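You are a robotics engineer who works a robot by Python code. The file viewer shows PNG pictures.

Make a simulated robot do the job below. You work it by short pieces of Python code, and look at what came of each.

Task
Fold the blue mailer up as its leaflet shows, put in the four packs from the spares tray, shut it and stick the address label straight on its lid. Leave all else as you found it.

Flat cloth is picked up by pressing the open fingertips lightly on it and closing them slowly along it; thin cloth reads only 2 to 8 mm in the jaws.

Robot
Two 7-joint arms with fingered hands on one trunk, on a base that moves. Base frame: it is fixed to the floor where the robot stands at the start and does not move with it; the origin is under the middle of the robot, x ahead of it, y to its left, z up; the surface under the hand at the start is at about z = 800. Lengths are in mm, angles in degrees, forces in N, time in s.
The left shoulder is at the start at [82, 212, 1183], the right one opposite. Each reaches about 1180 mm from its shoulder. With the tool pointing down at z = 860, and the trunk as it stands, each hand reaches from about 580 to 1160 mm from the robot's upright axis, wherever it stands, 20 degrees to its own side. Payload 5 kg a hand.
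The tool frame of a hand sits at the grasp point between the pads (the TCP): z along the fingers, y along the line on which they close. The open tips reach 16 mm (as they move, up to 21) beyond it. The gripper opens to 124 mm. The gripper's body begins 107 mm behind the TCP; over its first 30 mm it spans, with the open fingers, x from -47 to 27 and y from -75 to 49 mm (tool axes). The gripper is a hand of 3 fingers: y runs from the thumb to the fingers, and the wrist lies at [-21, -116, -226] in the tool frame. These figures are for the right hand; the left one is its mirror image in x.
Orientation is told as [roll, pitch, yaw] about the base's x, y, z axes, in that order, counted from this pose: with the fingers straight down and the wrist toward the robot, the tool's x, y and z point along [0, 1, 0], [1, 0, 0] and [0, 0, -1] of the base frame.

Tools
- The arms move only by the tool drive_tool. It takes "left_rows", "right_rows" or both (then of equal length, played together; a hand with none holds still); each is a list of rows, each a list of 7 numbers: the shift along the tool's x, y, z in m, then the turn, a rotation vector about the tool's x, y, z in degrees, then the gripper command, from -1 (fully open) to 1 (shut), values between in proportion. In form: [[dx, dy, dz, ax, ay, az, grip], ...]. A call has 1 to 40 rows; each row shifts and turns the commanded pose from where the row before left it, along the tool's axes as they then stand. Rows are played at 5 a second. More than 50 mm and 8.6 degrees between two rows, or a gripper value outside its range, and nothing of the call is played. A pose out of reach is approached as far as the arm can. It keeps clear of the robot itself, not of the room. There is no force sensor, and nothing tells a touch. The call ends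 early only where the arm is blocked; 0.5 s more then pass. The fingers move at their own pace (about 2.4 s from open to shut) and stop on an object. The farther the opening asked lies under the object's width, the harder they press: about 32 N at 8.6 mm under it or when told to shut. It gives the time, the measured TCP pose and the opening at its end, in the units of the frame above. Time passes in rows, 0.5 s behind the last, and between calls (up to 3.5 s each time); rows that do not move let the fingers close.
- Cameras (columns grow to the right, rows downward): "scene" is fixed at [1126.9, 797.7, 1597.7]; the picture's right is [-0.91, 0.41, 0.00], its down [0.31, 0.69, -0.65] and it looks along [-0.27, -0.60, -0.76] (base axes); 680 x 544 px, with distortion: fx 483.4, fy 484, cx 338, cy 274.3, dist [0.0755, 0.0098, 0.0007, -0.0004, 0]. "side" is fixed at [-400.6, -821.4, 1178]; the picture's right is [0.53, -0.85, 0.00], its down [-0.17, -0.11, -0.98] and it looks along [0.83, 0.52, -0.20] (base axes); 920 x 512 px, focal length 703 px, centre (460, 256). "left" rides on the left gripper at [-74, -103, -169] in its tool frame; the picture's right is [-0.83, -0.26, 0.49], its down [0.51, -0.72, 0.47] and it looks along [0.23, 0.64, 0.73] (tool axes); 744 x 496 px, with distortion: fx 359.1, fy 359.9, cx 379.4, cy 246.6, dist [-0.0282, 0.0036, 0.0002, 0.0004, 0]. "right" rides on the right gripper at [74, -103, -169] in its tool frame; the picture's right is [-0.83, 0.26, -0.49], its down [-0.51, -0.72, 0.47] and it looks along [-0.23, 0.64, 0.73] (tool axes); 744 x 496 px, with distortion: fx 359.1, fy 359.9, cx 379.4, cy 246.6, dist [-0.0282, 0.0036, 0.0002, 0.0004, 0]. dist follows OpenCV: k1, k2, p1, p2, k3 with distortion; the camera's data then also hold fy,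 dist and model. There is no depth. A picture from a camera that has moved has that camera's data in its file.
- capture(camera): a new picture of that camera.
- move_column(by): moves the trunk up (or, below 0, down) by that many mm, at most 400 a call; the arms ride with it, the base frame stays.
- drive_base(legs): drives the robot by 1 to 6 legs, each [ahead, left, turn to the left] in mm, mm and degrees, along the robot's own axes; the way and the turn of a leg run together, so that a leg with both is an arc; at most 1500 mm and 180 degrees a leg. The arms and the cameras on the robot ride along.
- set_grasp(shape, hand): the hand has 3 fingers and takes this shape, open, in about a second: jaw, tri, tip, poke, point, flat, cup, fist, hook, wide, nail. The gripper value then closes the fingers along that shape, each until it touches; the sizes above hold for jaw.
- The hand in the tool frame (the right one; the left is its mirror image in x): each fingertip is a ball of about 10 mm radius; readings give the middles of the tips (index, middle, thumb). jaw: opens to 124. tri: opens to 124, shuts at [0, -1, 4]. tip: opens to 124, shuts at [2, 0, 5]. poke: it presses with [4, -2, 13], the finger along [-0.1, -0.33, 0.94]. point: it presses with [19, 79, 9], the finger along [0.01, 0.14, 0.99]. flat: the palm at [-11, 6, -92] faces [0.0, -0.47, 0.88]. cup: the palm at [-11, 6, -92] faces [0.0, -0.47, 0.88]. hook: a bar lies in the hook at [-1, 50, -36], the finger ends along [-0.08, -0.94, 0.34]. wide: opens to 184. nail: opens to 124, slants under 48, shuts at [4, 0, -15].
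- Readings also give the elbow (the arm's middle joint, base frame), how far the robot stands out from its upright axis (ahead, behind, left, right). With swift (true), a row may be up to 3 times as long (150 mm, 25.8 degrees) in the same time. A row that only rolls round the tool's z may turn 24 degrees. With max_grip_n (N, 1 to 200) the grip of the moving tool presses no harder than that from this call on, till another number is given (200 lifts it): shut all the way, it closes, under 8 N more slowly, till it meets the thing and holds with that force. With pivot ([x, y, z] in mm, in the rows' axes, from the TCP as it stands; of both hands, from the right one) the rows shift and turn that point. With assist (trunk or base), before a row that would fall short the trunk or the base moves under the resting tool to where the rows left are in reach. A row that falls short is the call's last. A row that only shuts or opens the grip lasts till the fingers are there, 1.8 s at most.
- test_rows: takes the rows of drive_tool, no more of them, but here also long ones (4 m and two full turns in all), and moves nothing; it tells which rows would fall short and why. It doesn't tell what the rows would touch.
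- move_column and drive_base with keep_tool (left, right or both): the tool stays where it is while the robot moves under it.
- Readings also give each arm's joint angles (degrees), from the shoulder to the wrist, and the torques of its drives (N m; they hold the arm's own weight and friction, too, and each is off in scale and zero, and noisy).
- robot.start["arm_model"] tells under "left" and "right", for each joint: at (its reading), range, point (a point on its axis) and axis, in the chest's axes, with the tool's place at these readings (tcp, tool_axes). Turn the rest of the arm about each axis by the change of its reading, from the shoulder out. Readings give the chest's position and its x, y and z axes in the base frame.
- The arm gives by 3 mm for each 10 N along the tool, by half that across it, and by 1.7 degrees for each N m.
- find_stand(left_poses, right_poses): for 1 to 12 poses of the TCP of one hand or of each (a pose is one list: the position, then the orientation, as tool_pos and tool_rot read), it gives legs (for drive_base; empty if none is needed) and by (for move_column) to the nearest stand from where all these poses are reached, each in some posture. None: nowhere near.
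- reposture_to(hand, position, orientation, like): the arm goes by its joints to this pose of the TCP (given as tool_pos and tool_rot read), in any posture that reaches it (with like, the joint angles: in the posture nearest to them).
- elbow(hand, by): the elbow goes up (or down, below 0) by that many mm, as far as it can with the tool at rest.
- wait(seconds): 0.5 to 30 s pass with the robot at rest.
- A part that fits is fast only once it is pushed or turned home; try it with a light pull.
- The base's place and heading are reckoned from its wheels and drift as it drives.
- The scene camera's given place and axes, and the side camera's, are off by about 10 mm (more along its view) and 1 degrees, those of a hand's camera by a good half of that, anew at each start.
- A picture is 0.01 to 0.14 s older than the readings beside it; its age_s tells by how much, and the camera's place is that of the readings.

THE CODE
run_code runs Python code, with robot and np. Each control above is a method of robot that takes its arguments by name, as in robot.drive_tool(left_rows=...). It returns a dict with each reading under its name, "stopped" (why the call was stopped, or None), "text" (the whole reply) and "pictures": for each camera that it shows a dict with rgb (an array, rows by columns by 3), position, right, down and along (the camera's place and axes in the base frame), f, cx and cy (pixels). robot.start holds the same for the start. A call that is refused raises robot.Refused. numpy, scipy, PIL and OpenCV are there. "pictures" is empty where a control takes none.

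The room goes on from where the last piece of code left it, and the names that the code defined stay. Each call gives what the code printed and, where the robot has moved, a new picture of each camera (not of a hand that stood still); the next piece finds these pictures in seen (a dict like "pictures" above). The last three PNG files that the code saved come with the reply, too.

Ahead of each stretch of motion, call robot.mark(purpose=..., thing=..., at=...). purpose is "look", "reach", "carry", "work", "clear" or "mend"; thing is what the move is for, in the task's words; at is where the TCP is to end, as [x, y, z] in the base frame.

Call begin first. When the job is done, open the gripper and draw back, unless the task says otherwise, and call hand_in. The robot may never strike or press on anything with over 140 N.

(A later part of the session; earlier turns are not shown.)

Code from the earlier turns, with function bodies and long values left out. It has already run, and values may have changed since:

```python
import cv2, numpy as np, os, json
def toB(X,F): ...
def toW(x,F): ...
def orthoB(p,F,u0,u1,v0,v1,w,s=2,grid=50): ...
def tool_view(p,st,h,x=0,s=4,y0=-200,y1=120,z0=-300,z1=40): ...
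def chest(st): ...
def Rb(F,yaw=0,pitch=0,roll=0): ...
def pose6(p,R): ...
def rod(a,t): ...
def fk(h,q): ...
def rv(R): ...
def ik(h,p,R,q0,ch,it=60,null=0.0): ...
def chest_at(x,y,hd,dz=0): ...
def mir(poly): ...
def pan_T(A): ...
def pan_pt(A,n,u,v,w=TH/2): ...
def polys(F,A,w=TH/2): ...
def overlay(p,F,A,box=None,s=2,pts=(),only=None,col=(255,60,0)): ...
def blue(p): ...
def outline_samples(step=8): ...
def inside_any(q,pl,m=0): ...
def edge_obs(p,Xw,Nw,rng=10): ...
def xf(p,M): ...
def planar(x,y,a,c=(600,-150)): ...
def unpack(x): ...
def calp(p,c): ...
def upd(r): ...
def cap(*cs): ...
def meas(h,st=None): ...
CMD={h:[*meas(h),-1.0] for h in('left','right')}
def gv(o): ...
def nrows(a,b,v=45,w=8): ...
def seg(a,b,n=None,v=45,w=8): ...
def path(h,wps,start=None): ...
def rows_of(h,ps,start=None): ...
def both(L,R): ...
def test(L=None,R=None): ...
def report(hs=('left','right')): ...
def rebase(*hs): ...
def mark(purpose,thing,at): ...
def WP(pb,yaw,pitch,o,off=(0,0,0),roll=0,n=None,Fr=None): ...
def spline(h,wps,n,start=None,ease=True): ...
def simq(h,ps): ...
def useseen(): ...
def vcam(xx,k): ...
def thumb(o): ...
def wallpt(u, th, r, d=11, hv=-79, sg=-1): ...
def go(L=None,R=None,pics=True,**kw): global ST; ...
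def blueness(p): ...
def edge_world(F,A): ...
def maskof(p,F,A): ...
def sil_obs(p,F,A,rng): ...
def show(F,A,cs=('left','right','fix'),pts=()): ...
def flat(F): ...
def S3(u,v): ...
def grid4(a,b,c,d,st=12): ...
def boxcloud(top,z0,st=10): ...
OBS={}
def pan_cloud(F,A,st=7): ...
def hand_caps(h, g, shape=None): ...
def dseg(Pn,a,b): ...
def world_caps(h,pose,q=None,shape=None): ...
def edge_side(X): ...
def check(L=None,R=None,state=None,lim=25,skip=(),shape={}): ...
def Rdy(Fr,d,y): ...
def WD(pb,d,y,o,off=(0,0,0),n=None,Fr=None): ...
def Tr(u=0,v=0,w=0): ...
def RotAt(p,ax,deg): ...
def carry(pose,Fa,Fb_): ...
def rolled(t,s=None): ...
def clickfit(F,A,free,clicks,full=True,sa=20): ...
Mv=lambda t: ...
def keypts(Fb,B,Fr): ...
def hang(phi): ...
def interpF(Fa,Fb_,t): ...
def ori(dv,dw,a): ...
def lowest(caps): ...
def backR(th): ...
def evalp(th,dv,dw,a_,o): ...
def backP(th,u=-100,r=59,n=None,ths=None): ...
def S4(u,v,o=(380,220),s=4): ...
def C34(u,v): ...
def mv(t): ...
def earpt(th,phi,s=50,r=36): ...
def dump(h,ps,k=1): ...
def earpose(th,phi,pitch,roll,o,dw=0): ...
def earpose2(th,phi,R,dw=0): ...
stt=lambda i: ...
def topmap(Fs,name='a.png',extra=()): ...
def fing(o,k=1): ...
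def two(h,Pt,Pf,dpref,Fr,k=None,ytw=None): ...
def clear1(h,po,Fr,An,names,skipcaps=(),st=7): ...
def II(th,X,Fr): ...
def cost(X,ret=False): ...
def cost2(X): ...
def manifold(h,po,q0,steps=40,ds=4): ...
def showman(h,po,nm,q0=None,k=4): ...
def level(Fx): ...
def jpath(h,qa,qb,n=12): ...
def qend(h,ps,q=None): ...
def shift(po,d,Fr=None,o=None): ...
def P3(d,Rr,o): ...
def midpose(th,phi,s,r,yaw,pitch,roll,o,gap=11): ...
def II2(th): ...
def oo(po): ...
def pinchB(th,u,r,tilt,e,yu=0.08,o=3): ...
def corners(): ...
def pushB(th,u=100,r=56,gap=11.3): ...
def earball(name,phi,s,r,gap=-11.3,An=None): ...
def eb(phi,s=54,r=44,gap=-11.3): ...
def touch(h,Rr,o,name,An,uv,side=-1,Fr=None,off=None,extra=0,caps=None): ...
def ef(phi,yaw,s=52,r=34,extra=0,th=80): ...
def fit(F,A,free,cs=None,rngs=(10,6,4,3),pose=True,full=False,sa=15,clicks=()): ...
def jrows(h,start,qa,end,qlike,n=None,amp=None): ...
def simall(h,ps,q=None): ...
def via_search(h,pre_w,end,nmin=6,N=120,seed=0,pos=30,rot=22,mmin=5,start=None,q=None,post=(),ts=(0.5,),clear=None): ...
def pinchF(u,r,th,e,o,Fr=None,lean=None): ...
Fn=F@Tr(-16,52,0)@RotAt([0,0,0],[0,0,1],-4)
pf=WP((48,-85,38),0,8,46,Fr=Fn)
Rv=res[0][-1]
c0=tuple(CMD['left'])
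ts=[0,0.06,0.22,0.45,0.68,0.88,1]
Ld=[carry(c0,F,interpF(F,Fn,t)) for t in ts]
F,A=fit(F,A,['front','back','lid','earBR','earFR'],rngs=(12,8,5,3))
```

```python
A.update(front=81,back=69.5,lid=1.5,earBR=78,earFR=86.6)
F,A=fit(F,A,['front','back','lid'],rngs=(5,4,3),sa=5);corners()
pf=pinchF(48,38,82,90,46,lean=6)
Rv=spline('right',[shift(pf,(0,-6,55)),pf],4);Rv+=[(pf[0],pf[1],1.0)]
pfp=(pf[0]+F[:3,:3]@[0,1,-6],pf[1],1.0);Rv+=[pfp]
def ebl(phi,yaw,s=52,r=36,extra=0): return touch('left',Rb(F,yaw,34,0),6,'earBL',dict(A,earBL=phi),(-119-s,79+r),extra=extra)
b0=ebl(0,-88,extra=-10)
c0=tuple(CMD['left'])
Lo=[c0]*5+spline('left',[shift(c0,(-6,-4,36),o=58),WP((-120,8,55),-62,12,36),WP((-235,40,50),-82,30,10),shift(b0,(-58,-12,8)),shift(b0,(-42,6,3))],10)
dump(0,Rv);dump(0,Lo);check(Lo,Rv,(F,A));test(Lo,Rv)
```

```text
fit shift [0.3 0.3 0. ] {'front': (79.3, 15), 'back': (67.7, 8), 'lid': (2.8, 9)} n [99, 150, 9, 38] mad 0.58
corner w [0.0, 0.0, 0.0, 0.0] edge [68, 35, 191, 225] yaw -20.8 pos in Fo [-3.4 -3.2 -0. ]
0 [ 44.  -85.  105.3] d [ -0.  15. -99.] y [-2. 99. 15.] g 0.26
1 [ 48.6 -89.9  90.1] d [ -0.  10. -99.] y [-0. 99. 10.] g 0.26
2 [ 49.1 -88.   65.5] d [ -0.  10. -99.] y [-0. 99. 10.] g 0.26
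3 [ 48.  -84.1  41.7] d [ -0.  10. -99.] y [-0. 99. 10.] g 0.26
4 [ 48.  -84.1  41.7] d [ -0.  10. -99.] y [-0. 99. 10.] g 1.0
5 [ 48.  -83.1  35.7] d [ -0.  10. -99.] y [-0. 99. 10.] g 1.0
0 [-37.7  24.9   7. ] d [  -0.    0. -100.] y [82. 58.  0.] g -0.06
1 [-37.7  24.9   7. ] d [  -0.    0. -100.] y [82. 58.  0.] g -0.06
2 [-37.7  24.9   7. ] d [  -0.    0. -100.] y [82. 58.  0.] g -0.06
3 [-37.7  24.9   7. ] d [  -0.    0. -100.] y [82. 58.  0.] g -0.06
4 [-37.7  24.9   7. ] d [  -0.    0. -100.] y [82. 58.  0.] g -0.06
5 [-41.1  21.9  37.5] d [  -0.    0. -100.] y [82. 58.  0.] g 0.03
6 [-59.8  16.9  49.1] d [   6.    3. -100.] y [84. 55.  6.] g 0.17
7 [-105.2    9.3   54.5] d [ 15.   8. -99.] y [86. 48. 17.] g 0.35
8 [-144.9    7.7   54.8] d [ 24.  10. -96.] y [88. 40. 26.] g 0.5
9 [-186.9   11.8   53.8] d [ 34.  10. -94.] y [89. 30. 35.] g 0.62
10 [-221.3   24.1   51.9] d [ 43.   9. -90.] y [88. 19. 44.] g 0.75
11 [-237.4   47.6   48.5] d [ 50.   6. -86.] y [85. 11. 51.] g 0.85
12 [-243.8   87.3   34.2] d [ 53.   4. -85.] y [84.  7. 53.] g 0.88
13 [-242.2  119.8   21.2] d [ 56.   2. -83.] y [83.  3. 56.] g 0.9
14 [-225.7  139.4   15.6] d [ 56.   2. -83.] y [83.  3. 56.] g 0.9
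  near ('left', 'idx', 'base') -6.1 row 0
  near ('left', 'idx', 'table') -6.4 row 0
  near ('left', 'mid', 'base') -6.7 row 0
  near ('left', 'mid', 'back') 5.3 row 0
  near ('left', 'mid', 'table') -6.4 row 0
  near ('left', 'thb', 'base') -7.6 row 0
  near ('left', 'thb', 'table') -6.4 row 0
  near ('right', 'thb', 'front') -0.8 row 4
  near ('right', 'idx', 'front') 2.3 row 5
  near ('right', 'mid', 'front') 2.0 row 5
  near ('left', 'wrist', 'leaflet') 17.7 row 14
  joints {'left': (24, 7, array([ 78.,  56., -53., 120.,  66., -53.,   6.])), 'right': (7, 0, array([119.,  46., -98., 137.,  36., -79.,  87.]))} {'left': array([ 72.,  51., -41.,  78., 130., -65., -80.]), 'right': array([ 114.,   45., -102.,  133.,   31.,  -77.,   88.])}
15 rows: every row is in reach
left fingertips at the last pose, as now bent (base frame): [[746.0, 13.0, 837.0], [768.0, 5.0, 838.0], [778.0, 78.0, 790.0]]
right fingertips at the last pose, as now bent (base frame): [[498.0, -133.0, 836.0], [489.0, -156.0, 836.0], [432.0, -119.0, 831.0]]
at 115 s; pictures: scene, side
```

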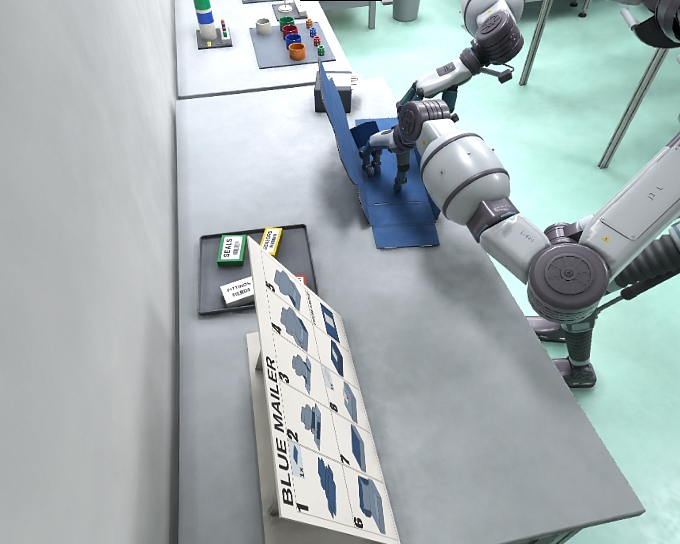

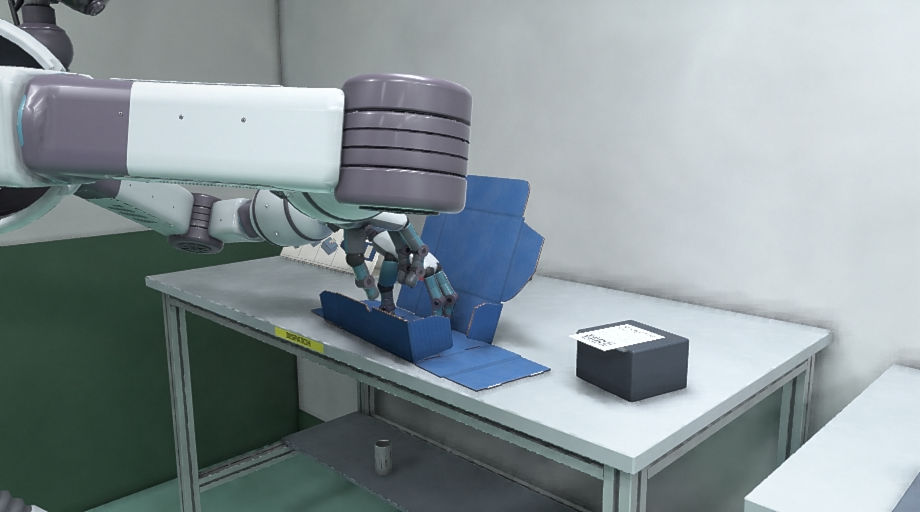

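```python
def ebl(phi,s=50,r=43,extra=0,th=68.5):
    k=min(phi,110)/110
    return touch('left',Rb(F,-62-14*k,28+4*k,-14+14*k),6,'earBL',dict(A,back=th,earBL=phi),(-119-s+10*(1-k)**2,79+r),extra=extra)
b0=ebl(0,extra=-9)
Lo=[c0]*5+spline('left',[shift(c0,(-6,-4,36),o=58),WP((-120,8,55),-57,10,36),WP((-228,45,50),-62,24,10,roll=-6),shift(b0,(-68,-16,8)),shift(b0,(-46,4,3))],10)
phb=[14,32,50,68,86,103,118,130,130,114,96]
Lb=[shift(b0,(-20,4,1)),b0]+[ebl(p,r=43-max(0,p-50)*0.16) for p in phb]
dump(0,Lo[5:]+Lb);print([nrows(a,b,49,8.5) for a,b in zip([c0]+Lo+Lb,Lo+Lb)])
check(Lo+Lb,Rv,lambda i:(F,dict(A,earBL=([0]*(len(Lo)+2)+phb)[i])),lim=30)
```

```text
0 [-40.3  22.3  34.6] d [  -0.    0. -100.] y [82. 58.  0.] g 0.02
1 [-52.8  18.4  47.4] d [   3.    2. -100.] y [82. 57.  4.] g 0.14
2 [-90.   11.4  53.5] d [  9.   6. -99.] y [83. 55. 11.] g 0.3
3 [-130.2    7.9   55. ] d [ 17.  10. -98.] y [83. 53. 20.] g 0.46
4 [-174.8   13.5   54. ] d [ 26.  10. -96.] y [82. 51. 28.] g 0.6
5 [-214.4   29.2   51.8] d [ 35.  11. -93.] y [80. 48. 36.] g 0.75
6 [-231.4   55.7   48.1] d [ 42.   9. -90.] y [78. 47. 41.] g 0.85
7 [-237.9   92.6   37.5] d [ 48.   6. -88.] y [75. 50. 44.] g 0.88
8 [-234.3  116.4   29.8] d [ 51.   3. -86.] y [73. 51. 46.] g 0.9
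9 [-214.7  132.2   26.1] d [ 51.   3. -86.] y [73. 51. 46.] g 0.9
10 [-188.7  132.2   24.1] d [ 51.   3. -86.] y [73. 51. 46.] g 0.9
11 [-168.7  128.2   23.1] d [ 51.   3. -86.] y [73. 51. 46.] g 0.9
12 [-176.6  100.2   34. ] d [ 51.   4. -86.] y [74. 48. 47.] g 0.9
13 [-182.6   86.1   39.4] d [ 51.   6. -86.] y [76. 43. 48.] g 0.9
14 [-181.2   69.3   45.9] d [ 50.   8. -86.] y [78. 38. 49.] g 0.9
15 [-171.5   52.5   49.3] d [ 51.   9. -86.] y [80. 33. 50.] g 0.9
16 [-154.5   40.5   50.8] d [ 51.  11. -85.] y [81. 28. 52.] g 0.9
17 [-134.3   36.1   49.5] d [ 51.  12. -85.] y [82. 23. 53.] g 0.9
18 [-120.7   36.3   46.9] d [ 51.  13. -85.] y [82. 21. 53.] g 0.9
19 [-110.8   38.1   44.1] d [ 51.  13. -85.] y [82. 21. 53.] g 0.9
20 [-110.8   38.1   44.1] d [ 51.  13. -85.] y [82. 21. 53.] g 0.9
21 [-124.1   36.    47.7] d [ 51.  13. -85.] y [82. 21. 53.] g 0.9
22 [-142.8   37.    50.4] d [ 51.  12. -85.] y [82. 25. 52.] g 0.9
[1, 1, 1, 1, 1, 1, 1, 1, 1, 1, 1, 1, 1, 1, 1, 1, 1, 1, 1, 1, 1, 1, 1, 1, 1, 1, 1, 1]
  near ('left', 'idx', 'base') -6.1 row 0
  near ('left', 'idx', 'table') -6.4 row 0
  near ('left', 'mid', 'base') -6.7 row 0
  near ('left', 'mid', 'back') 5.3 row 0
  near ('left', 'mid', 'table') -6.4 row 0
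  near ('left', 'thb', 'base') -7.6 row 0
  near ('left', 'thb', 'table') -6.4 row 0
  near ('right', 'thb', 'front') -0.8 row 4
  near ('right', 'idx', 'front') 2.3 row 5
  near ('right', 'mid', 'front') 2.0 row 5
  near ('left', 'idx', 'wingL') 2.2 row 16
  near ('left', 'palm', 'wingL') 3.5 row 16
  near ('left', 'idx', 'earBL') 0.1 row 17
  near ('left', 'thb', 'earBL') 6.3 row 17
  near ('left', 'mid', 'earBL') 1.6 row 26
  joints {'left': (22, 8, array([ 76.,  60., -52., 122.,  65., -50.,   8.])), 'right': (7, 0, array([119.,  46., -98., 137.,  36., -79.,  87.]))} {'left': array([ 66.,  61., -45., 109., 113., -35., -50.]), 'right': array([ 114.,   45., -102.,  133.,   31.,  -77.,   88.])}
at 115 s; pictures: none, as the robot has not moved
```

```python
import inspect
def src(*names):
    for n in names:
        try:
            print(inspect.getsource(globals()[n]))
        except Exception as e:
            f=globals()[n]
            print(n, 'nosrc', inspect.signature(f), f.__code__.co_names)
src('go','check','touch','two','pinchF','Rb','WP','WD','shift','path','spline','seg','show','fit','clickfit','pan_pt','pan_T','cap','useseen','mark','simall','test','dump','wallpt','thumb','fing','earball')
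print(A); print(F)
```

```text
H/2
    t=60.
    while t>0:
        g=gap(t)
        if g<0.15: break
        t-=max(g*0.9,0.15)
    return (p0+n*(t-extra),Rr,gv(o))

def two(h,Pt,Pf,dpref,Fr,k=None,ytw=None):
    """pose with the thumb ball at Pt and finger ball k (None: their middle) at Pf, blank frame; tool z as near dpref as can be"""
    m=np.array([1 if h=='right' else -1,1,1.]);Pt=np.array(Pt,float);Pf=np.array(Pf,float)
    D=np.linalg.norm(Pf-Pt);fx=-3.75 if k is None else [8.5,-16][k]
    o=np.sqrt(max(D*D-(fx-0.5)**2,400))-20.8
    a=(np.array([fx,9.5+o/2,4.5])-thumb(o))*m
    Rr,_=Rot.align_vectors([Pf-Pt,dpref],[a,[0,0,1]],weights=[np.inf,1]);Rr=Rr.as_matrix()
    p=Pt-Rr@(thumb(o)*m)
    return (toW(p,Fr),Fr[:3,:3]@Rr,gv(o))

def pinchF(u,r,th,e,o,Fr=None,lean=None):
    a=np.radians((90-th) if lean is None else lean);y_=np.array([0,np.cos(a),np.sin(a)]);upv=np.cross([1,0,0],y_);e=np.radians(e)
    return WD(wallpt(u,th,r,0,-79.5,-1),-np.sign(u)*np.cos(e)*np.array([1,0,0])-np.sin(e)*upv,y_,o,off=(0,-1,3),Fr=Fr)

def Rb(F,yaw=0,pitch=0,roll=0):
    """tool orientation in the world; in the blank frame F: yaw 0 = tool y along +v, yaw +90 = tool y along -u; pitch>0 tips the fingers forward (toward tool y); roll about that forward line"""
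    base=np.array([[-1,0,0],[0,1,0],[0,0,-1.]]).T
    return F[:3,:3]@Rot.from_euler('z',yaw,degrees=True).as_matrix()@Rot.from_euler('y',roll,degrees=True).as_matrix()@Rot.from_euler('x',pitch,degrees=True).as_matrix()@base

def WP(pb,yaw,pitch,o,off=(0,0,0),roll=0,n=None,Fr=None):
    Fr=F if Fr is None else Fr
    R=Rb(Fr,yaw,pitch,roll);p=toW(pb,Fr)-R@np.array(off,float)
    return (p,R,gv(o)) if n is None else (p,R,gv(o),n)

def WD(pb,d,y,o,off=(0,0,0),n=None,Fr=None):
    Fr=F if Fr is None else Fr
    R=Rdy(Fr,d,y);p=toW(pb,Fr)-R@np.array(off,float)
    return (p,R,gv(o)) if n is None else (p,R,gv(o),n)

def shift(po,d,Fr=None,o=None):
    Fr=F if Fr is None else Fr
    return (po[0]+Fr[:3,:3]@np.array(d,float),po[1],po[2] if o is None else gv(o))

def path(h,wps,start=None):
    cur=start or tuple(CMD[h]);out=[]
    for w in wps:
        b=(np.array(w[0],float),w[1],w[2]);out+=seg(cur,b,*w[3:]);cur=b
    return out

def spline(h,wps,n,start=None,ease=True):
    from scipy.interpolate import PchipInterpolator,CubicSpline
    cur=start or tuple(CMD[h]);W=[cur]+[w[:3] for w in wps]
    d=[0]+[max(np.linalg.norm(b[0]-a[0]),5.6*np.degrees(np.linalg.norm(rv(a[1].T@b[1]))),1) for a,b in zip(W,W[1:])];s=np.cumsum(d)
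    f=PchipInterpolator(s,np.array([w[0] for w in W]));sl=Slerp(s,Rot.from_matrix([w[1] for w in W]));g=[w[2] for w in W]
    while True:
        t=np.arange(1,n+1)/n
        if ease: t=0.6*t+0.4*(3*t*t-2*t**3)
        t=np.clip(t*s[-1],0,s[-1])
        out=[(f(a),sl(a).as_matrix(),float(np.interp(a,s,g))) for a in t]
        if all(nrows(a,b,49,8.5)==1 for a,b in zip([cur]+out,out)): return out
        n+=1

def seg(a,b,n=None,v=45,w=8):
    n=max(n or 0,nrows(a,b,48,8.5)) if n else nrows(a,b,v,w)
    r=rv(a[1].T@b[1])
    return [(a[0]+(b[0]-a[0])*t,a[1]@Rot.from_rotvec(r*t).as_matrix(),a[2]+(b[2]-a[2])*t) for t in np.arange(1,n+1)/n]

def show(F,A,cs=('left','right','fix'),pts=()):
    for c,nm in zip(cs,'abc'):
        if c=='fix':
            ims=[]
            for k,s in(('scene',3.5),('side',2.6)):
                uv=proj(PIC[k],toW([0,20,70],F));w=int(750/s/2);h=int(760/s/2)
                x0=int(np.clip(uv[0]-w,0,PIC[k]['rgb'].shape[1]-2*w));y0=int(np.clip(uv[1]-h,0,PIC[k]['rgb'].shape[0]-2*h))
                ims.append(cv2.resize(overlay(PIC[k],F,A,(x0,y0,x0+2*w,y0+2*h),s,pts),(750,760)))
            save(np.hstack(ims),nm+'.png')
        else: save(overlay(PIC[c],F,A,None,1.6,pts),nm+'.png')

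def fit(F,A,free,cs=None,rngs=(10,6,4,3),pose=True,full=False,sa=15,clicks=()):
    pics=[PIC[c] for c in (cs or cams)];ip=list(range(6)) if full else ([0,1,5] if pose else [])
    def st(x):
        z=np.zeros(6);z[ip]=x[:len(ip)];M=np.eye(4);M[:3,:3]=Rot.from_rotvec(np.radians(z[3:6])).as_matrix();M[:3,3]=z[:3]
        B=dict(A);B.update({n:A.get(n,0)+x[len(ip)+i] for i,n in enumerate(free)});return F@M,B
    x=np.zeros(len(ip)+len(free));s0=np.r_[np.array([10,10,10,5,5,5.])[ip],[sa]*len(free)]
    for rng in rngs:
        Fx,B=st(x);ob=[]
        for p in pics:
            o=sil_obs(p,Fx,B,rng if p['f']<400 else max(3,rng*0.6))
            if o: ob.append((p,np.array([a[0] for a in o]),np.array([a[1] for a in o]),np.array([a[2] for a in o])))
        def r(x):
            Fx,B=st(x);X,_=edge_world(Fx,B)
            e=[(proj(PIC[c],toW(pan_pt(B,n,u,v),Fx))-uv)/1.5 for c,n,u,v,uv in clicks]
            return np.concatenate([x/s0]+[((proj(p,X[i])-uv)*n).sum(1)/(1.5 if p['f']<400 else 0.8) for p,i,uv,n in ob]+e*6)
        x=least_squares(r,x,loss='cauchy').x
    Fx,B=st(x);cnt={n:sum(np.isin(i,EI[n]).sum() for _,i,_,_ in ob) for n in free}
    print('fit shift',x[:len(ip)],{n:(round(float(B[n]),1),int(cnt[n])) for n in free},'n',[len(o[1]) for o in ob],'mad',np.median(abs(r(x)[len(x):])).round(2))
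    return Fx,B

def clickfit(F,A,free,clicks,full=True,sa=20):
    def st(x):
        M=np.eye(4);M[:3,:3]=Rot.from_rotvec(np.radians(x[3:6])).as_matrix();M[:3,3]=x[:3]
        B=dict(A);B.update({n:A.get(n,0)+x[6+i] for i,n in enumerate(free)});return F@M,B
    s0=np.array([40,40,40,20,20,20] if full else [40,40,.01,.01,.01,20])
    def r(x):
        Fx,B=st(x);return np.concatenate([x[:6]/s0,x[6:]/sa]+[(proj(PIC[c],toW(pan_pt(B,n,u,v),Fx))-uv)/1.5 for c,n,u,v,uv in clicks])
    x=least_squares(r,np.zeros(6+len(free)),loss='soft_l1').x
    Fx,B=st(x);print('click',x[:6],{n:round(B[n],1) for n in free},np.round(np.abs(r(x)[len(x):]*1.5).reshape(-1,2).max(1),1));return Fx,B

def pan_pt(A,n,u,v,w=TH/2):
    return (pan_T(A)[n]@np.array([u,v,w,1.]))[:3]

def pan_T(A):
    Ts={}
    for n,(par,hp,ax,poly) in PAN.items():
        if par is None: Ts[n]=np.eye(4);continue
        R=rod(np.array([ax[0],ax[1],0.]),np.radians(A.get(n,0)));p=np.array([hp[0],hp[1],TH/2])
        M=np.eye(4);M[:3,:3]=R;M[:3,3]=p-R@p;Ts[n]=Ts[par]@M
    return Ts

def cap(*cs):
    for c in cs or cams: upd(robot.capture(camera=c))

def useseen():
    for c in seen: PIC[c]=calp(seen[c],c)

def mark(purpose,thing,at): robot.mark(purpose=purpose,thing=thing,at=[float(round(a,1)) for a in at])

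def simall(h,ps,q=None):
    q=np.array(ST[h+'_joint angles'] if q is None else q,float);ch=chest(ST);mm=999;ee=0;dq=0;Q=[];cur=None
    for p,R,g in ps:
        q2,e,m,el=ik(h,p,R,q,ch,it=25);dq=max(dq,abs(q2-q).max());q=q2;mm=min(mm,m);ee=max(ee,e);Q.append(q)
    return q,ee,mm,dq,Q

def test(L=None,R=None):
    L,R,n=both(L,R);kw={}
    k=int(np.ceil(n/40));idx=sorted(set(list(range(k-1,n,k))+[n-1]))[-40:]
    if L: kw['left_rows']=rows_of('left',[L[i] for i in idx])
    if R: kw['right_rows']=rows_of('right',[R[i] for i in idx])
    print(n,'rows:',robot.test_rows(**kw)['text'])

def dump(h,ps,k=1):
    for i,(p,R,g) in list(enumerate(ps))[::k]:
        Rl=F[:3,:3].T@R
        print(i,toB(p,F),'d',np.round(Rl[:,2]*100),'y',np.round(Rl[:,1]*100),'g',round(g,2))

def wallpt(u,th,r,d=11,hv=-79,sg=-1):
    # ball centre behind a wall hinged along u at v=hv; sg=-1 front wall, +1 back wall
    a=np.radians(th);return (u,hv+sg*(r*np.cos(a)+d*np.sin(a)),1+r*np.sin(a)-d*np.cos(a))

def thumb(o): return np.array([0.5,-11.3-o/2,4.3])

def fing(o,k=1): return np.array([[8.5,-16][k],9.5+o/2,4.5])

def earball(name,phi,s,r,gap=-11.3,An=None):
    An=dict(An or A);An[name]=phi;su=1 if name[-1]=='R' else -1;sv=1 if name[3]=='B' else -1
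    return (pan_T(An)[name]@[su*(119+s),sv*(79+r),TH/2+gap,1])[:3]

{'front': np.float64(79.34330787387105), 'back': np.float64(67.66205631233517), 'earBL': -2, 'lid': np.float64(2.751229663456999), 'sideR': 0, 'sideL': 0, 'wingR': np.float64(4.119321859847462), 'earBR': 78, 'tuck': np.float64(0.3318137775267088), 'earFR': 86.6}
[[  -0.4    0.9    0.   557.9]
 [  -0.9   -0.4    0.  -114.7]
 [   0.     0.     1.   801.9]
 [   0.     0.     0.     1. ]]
at 115 s; pictures: none, as the robot has not moved
```

```python
cap(); show(F,A)
print('Lo');dump(0,Lo);print('Rv');dump(0,Rv);print('Lb');dump(0,Lb)
```

```text
Lo
0 [-37.7  24.9   7. ] d [  -0.    0. -100.] y [82. 58.  0.] g -0.06
1 [-37.7  24.9   7. ] d [  -0.    0. -100.] y [82. 58.  0.] g -0.06
2 [-37.7  24.9   7. ] d [  -0.    0. -100.] y [82. 58.  0.] g -0.06
3 [-37.7  24.9   7. ] d [  -0.    0. -100.] y [82. 58.  0.] g -0.06
4 [-37.7  24.9   7. ] d [  -0.    0. -100.] y [82. 58.  0.] g -0.06
5 [-40.3  22.3  34.6] d [  -0.    0. -100.] y [82. 58.  0.] g 0.02
6 [-52.8  18.4  47.4] d [   3.    2. -100.] y [82. 57.  4.] g 0.14
7 [-90.   11.4  53.5] d [  9.   6. -99.] y [83. 55. 11.] g 0.3
8 [-130.2    7.9   55. ] d [ 17.  10. -98.] y [83. 53. 20.] g 0.46
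9 [-174.8   13.5   54. ] d [ 26.  10. -96.] y [82. 51. 28.] g 0.6
10 [-214.4   29.2   51.8] d [ 35.  11. -93.] y [80. 48. 36.] g 0.75
11 [-231.4   55.7   48.1] d [ 42.   9. -90.] y [78. 47. 41.] g 0.85
12 [-237.9   92.6   37.5] d [ 48.   6. -88.] y [75. 50. 44.] g 0.88
13 [-234.3  116.4   29.8] d [ 51.   3. -86.] y [73. 51. 46.] g 0.9
14 [-214.7  132.2   26.1] d [ 51.   3. -86.] y [73. 51. 46.] g 0.9
Rv
0 [ 44.  -85.  105.3] d [ -0.  15. -99.] y [-2. 99. 15.] g 0.26
1 [ 48.6 -89.9  90.1] d [ -0.  10. -99.] y [-0. 99. 10.] g 0.26
2 [ 49.1 -88.   65.5] d [ -0.  10. -99.] y [-0. 99. 10.] g 0.26
3 [ 48.  -84.1  41.7] d [ -0.  10. -99.] y [-0. 99. 10.] g 0.26
4 [ 48.  -84.1  41.7] d [ -0.  10. -99.] y [-0. 99. 10.] g 1.0
5 [ 48.  -83.1  35.7] d [ -0.  10. -99.] y [-0. 99. 10.] g 1.0
Lb
0 [-188.7  132.2   24.1] d [ 51.   3. -86.] y [73. 51. 46.] g 0.9
1 [-168.7  128.2   23.1] d [ 51.   3. -86.] y [73. 51. 46.] g 0.9
2 [-176.6  100.2   34. ] d [ 51.   4. -86.] y [74. 48. 47.] g 0.9
3 [-182.6   86.1   39.4] d [ 51.   6. -86.] y [76. 43. 48.] g 0.9
4 [-181.2   69.3   45.9] d [ 50.   8. -86.] y [78. 38. 49.] g 0.9
5 [-171.5   52.5   49.3] d [ 51.   9. -86.] y [80. 33. 50.] g 0.9
6 [-154.5   40.5   50.8] d [ 51.  11. -85.] y [81. 28. 52.] g 0.9
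7 [-134.3   36.1   49.5] d [ 51.  12. -85.] y [82. 23. 53.] g 0.9
8 [-120.7   36.3   46.9] d [ 51.  13. -85.] y [82. 21. 53.] g 0.9
9 [-110.8   38.1   44.1] d [ 51.  13. -85.] y [82. 21. 53.] g 0.9
10 [-110.8   38.1   44.1] d [ 51.  13. -85.] y [82. 21. 53.] g 0.9
11 [-124.1   36.    47.7] d [ 51.  13. -85.] y [82. 21. 53.] g 0.9
12 [-142.8   37.    50.4] d [ 51.  12. -85.] y [82. 25. 52.] g 0.9
at 115 s; pictures: a.png, b.png, c.png
```

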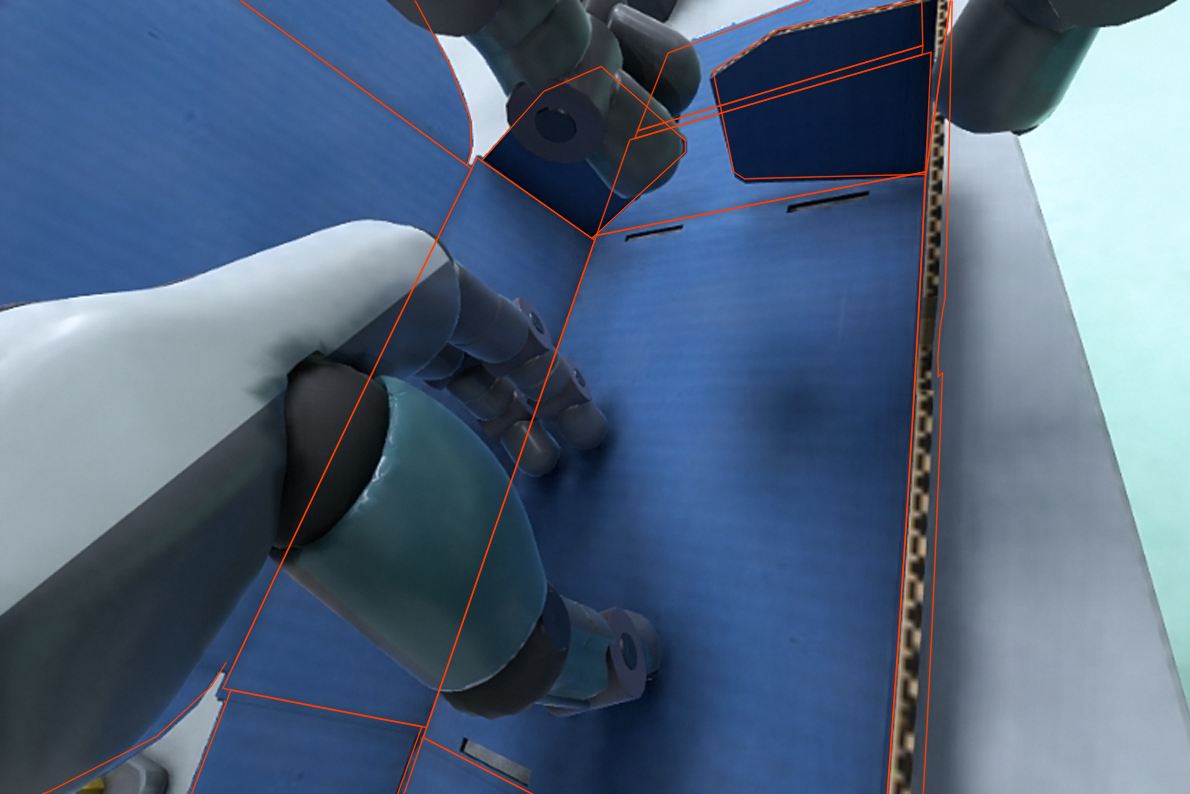

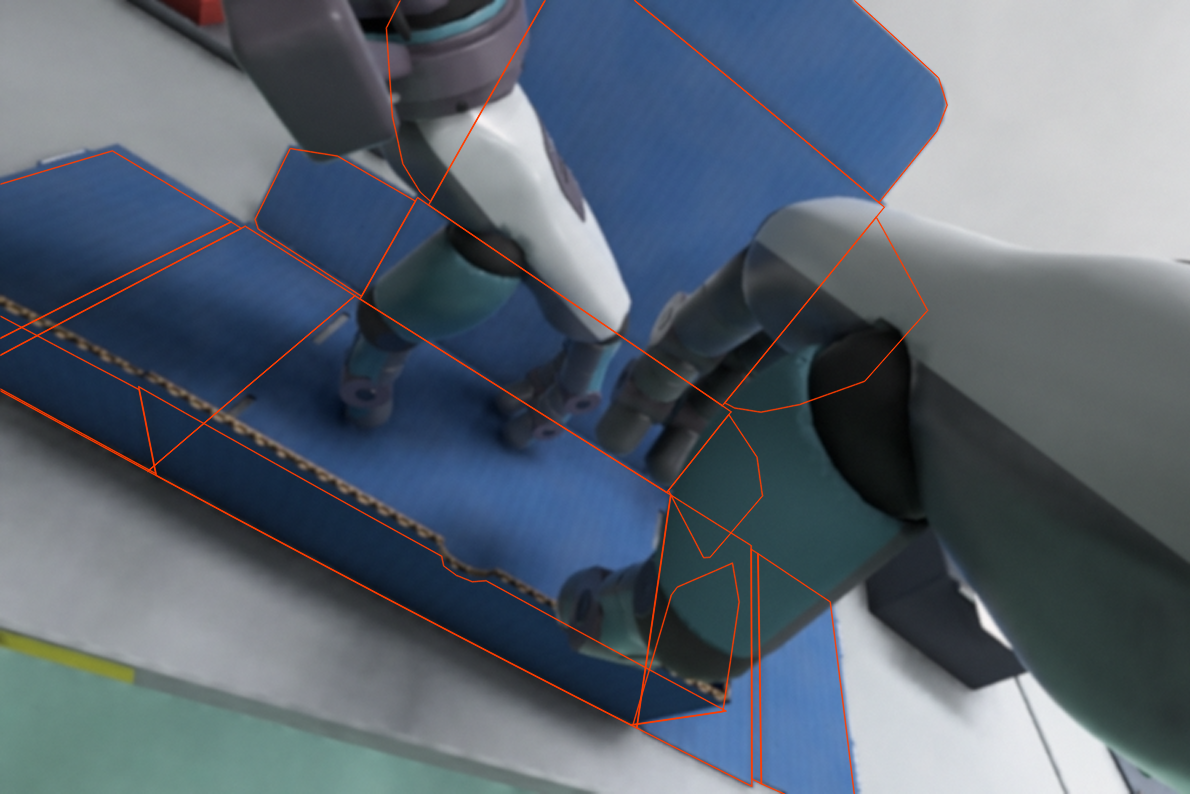

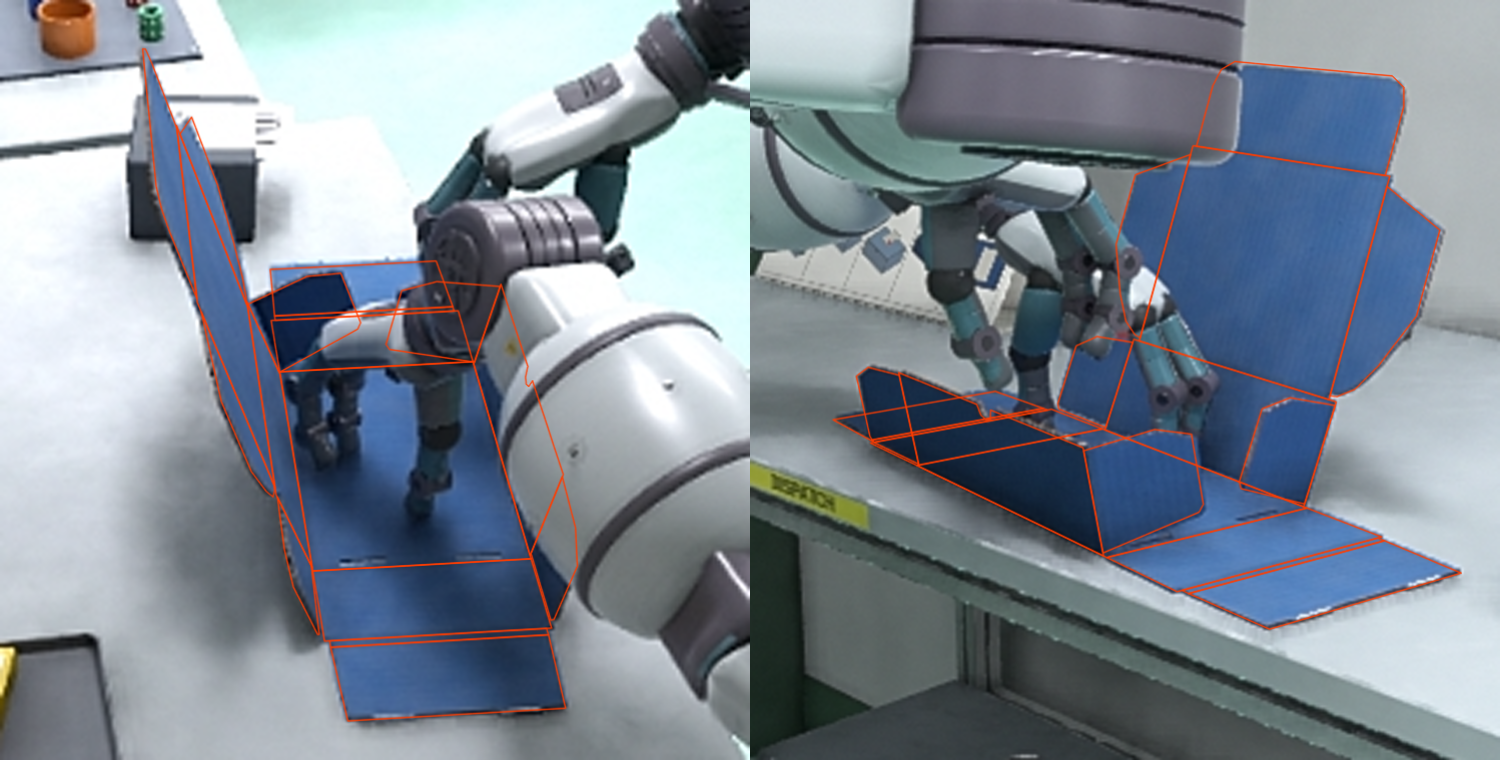

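```python
mark('reach','blue mailer: left back ear (right hand holds the front wall)',Lo[-1][0])
go(Lo,Rv)
```

```text
t 121.2
left B [-213.8  128.5   24.5] err [ 0.8 -3.7 -1.6] rot [ 0.2 -0.1 -0.4] open 5.6 q [68.5, 58.5, -43.4, 93.9, 116.4, -40.5, -43.3] elbow [-650. -300.  177.]
   tips [[-203.1, 124.5, 27.1], [-212.9, 146.7, 21.8], [-218.2, 125.1, 20.4]] tool [[-8.9, 7.0, 3.2], [15.9, 8.7, 3.4], [0.0, -6.8, 1.2]] tq [29.44, 17.07, 15.45, 2.7, 1.46, 1.25, -0.82]
right B [ 46.1 -81.8  37.9] err [-1.9  1.3  2.2] rot [0.2 0.3 0. ] open 0.0 q [113.9, 44.9, -101.1, 133.5, 31.0, -76.9, 88.1] elbow [ 492. -330.  320.]
   tips [[37.3, -77.9, 33.6], [62.0, -76.6, 34.2], [45.7, -93.7, 34.0]] tool [[8.7, 3.4, 4.7], [-15.9, 4.8, 4.2], [0.4, -12.3, 2.6]] tq [27.04, 2.03, 11.86, 4.23, 0.11, -0.15, 0.24]
at 121 s; pictures: scene, right, left, side
```

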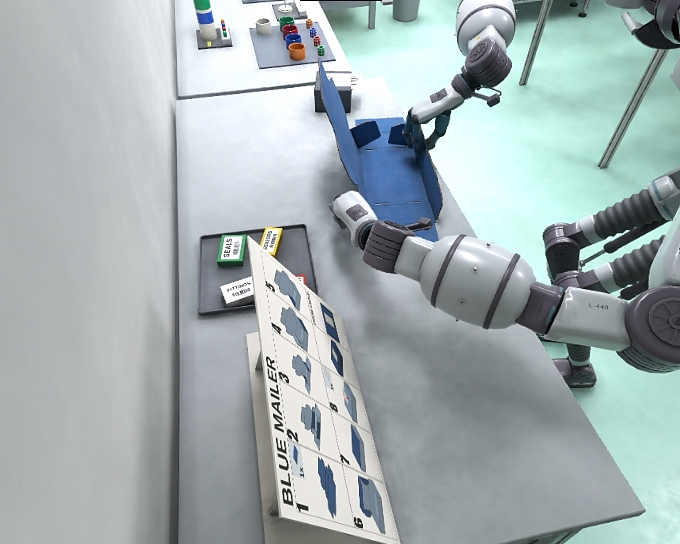

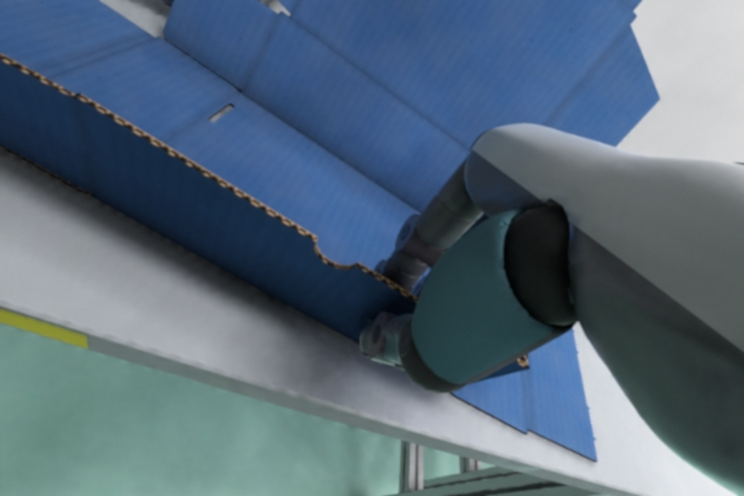

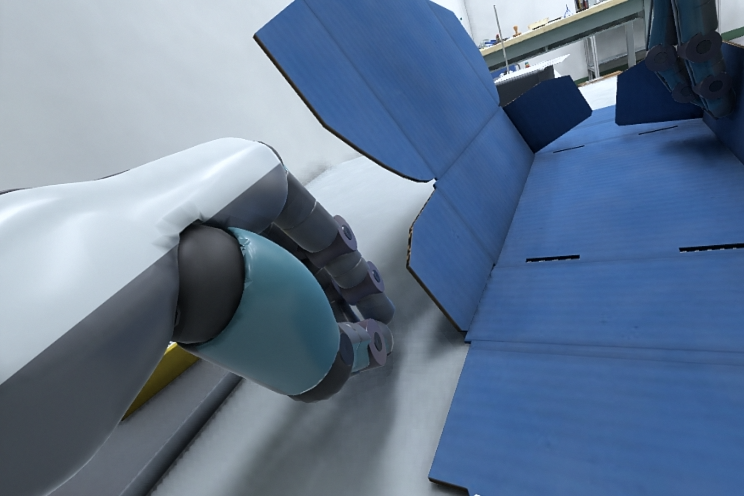

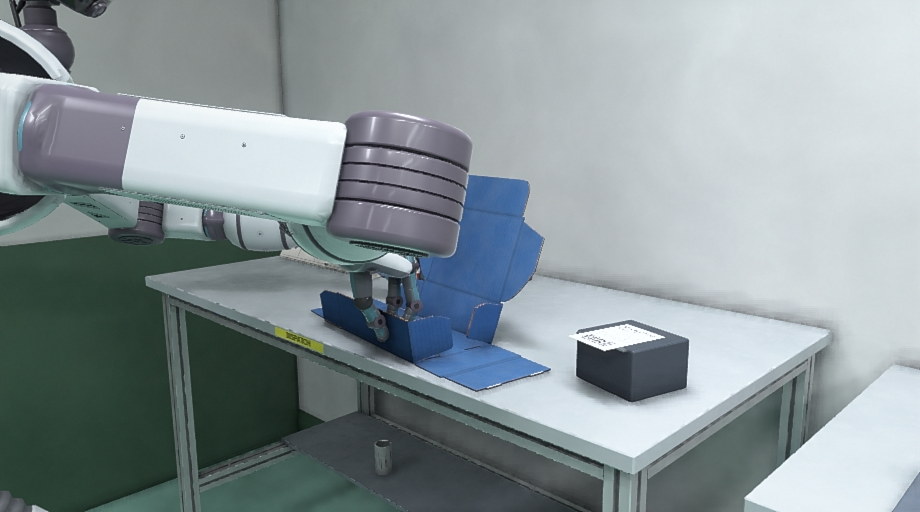

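```python
useseen()
F2,A2=fit(F,A,['front','back','lid','earBL','wingL','earFL'],full=True)
show(F2,A2)
print(toB(F2[:3,3],F))
```

```text
fit shift [-1.7  2.1 -0.7  0.5 -0.  -0.2] {'front': (81.4, 28), 'back': (67.1, 10), 'lid': (3.5, 8), 'earBL': (3.7, 13), 'wingL': (2.2, 21), 'earFL': (-1.0, 26)} n [114, 136, 34, 33] mad 0.43
[-1.7  2.1 -0.7]
at 121 s; pictures: a.png, b.png, c.png
```

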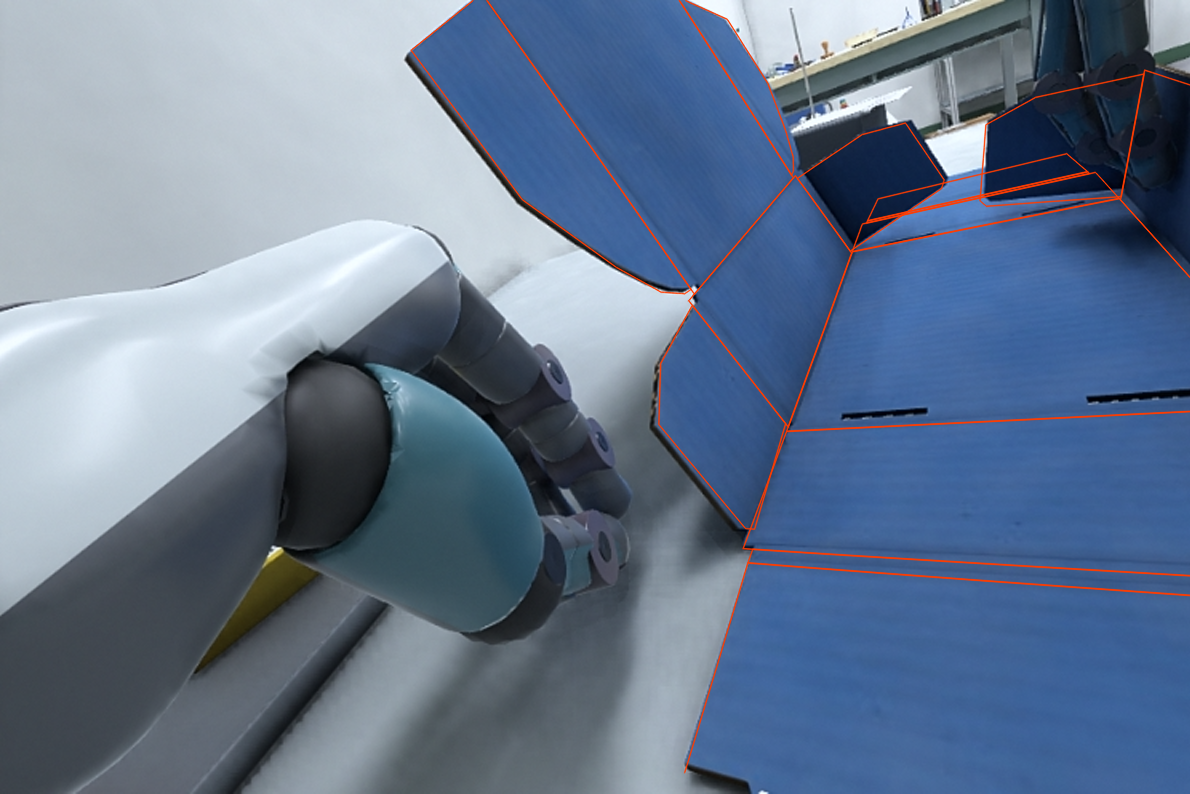

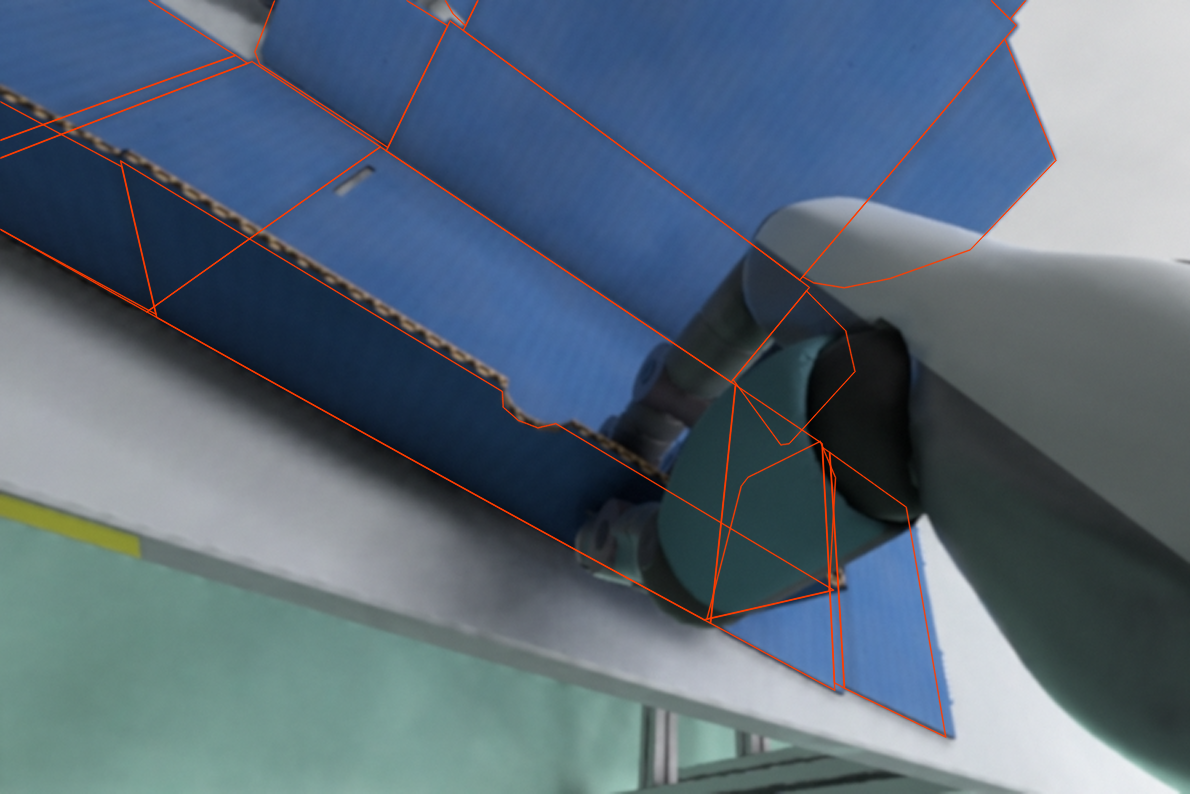

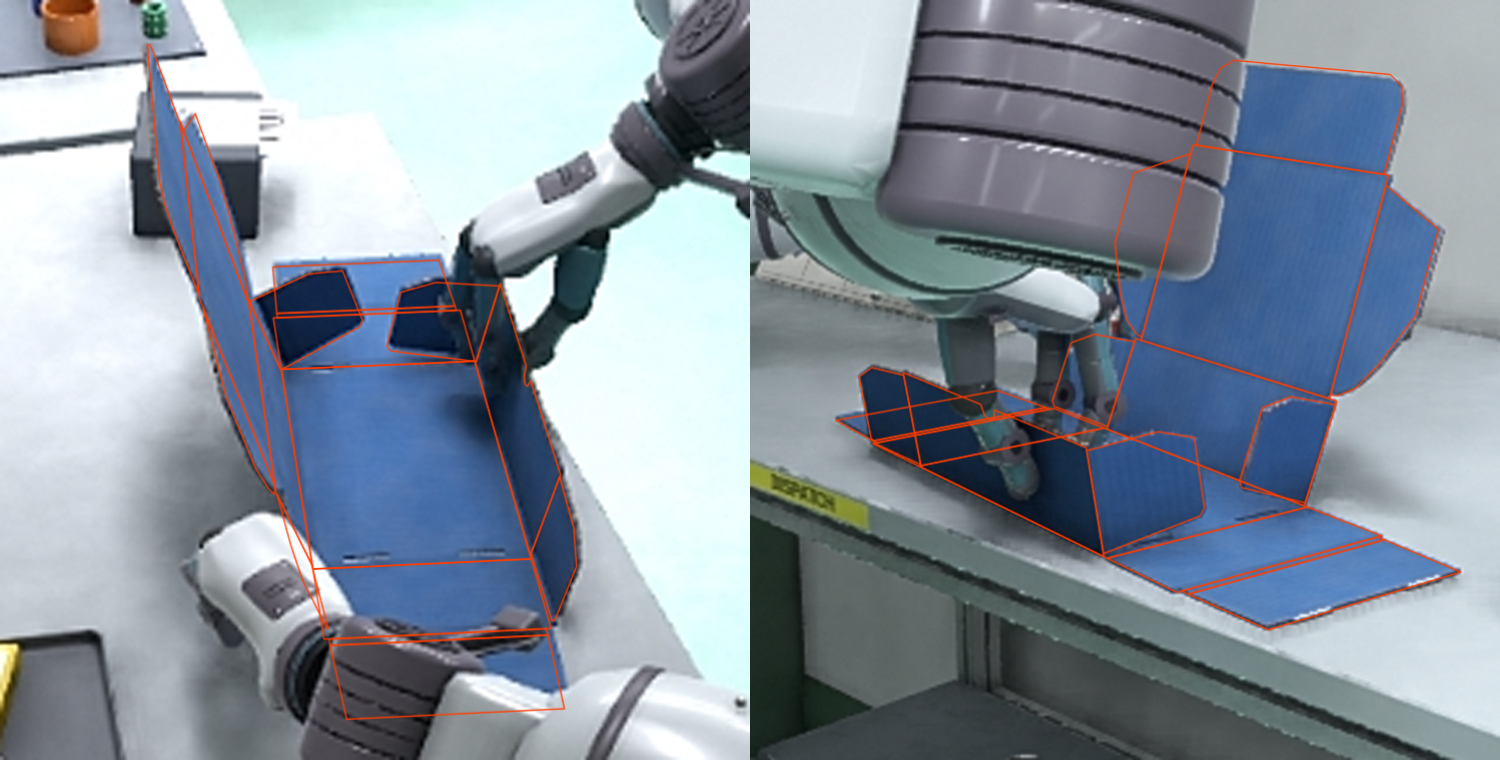

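```python
Fprev=F.copy();F=level(F2);A.update(front=81.5,back=67.5,lid=3.3,earBL=1,wingL=1.5,earFL=-0.5)
M_=F@np.linalg.inv(Fprev)
Lb2=[(M_[:3,:3]@p+M_[:3,3],M_[:3,:3]@R,g) for p,R,g in Lb]
phis=[1,1,15,35,55,75,95,112,122,130,130,120,105]
for i,po in enumerate(Lb2):
    c=clear1('left',po,F,dict(A,earBL=phis[i]),['wingL','lid','back','base','sideL','earFL'])
    print(i,sorted([(round(v,1),k) for k,v in c.items()])[:3])
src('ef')
print(OBS.keys())
check(Lb2,None,lambda i:(F,dict(A,earBL=phis[i])),skip=('earBL','front'))
```

```text
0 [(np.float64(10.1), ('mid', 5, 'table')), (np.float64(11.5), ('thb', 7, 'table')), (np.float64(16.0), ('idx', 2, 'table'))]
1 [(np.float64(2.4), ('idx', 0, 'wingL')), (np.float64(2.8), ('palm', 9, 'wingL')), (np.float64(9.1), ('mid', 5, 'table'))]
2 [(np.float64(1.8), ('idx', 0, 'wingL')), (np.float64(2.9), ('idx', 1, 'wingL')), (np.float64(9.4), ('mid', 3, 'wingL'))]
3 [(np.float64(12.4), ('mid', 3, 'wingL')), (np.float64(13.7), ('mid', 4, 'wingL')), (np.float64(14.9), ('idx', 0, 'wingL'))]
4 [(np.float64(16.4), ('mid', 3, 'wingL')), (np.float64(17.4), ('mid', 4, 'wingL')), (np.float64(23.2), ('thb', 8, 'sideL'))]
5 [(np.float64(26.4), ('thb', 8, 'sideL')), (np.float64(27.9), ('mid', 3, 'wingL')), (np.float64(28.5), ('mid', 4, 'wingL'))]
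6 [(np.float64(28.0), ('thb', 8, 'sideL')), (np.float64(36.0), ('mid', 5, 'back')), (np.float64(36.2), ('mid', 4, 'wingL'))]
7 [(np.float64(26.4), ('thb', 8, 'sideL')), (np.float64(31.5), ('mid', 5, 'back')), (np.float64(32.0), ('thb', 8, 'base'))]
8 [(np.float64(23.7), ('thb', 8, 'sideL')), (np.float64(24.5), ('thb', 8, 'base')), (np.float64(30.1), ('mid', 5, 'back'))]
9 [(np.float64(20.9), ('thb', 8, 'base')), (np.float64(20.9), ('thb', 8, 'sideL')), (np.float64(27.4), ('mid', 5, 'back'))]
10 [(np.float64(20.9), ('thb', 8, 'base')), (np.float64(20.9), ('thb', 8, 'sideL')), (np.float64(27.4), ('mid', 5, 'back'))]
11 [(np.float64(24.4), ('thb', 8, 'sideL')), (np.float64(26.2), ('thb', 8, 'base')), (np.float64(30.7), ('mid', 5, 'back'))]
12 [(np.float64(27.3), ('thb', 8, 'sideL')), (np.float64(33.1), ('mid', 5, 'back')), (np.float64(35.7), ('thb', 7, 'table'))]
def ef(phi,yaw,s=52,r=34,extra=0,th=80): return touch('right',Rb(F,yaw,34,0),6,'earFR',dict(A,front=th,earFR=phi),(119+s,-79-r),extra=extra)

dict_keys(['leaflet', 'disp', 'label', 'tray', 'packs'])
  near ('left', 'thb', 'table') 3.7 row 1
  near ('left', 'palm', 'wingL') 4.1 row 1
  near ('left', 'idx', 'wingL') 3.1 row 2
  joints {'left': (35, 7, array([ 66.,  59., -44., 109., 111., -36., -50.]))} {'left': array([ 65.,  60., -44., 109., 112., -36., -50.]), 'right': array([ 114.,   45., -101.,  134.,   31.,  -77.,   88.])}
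at 121 s; pictures: none, as the robot has not moved
```

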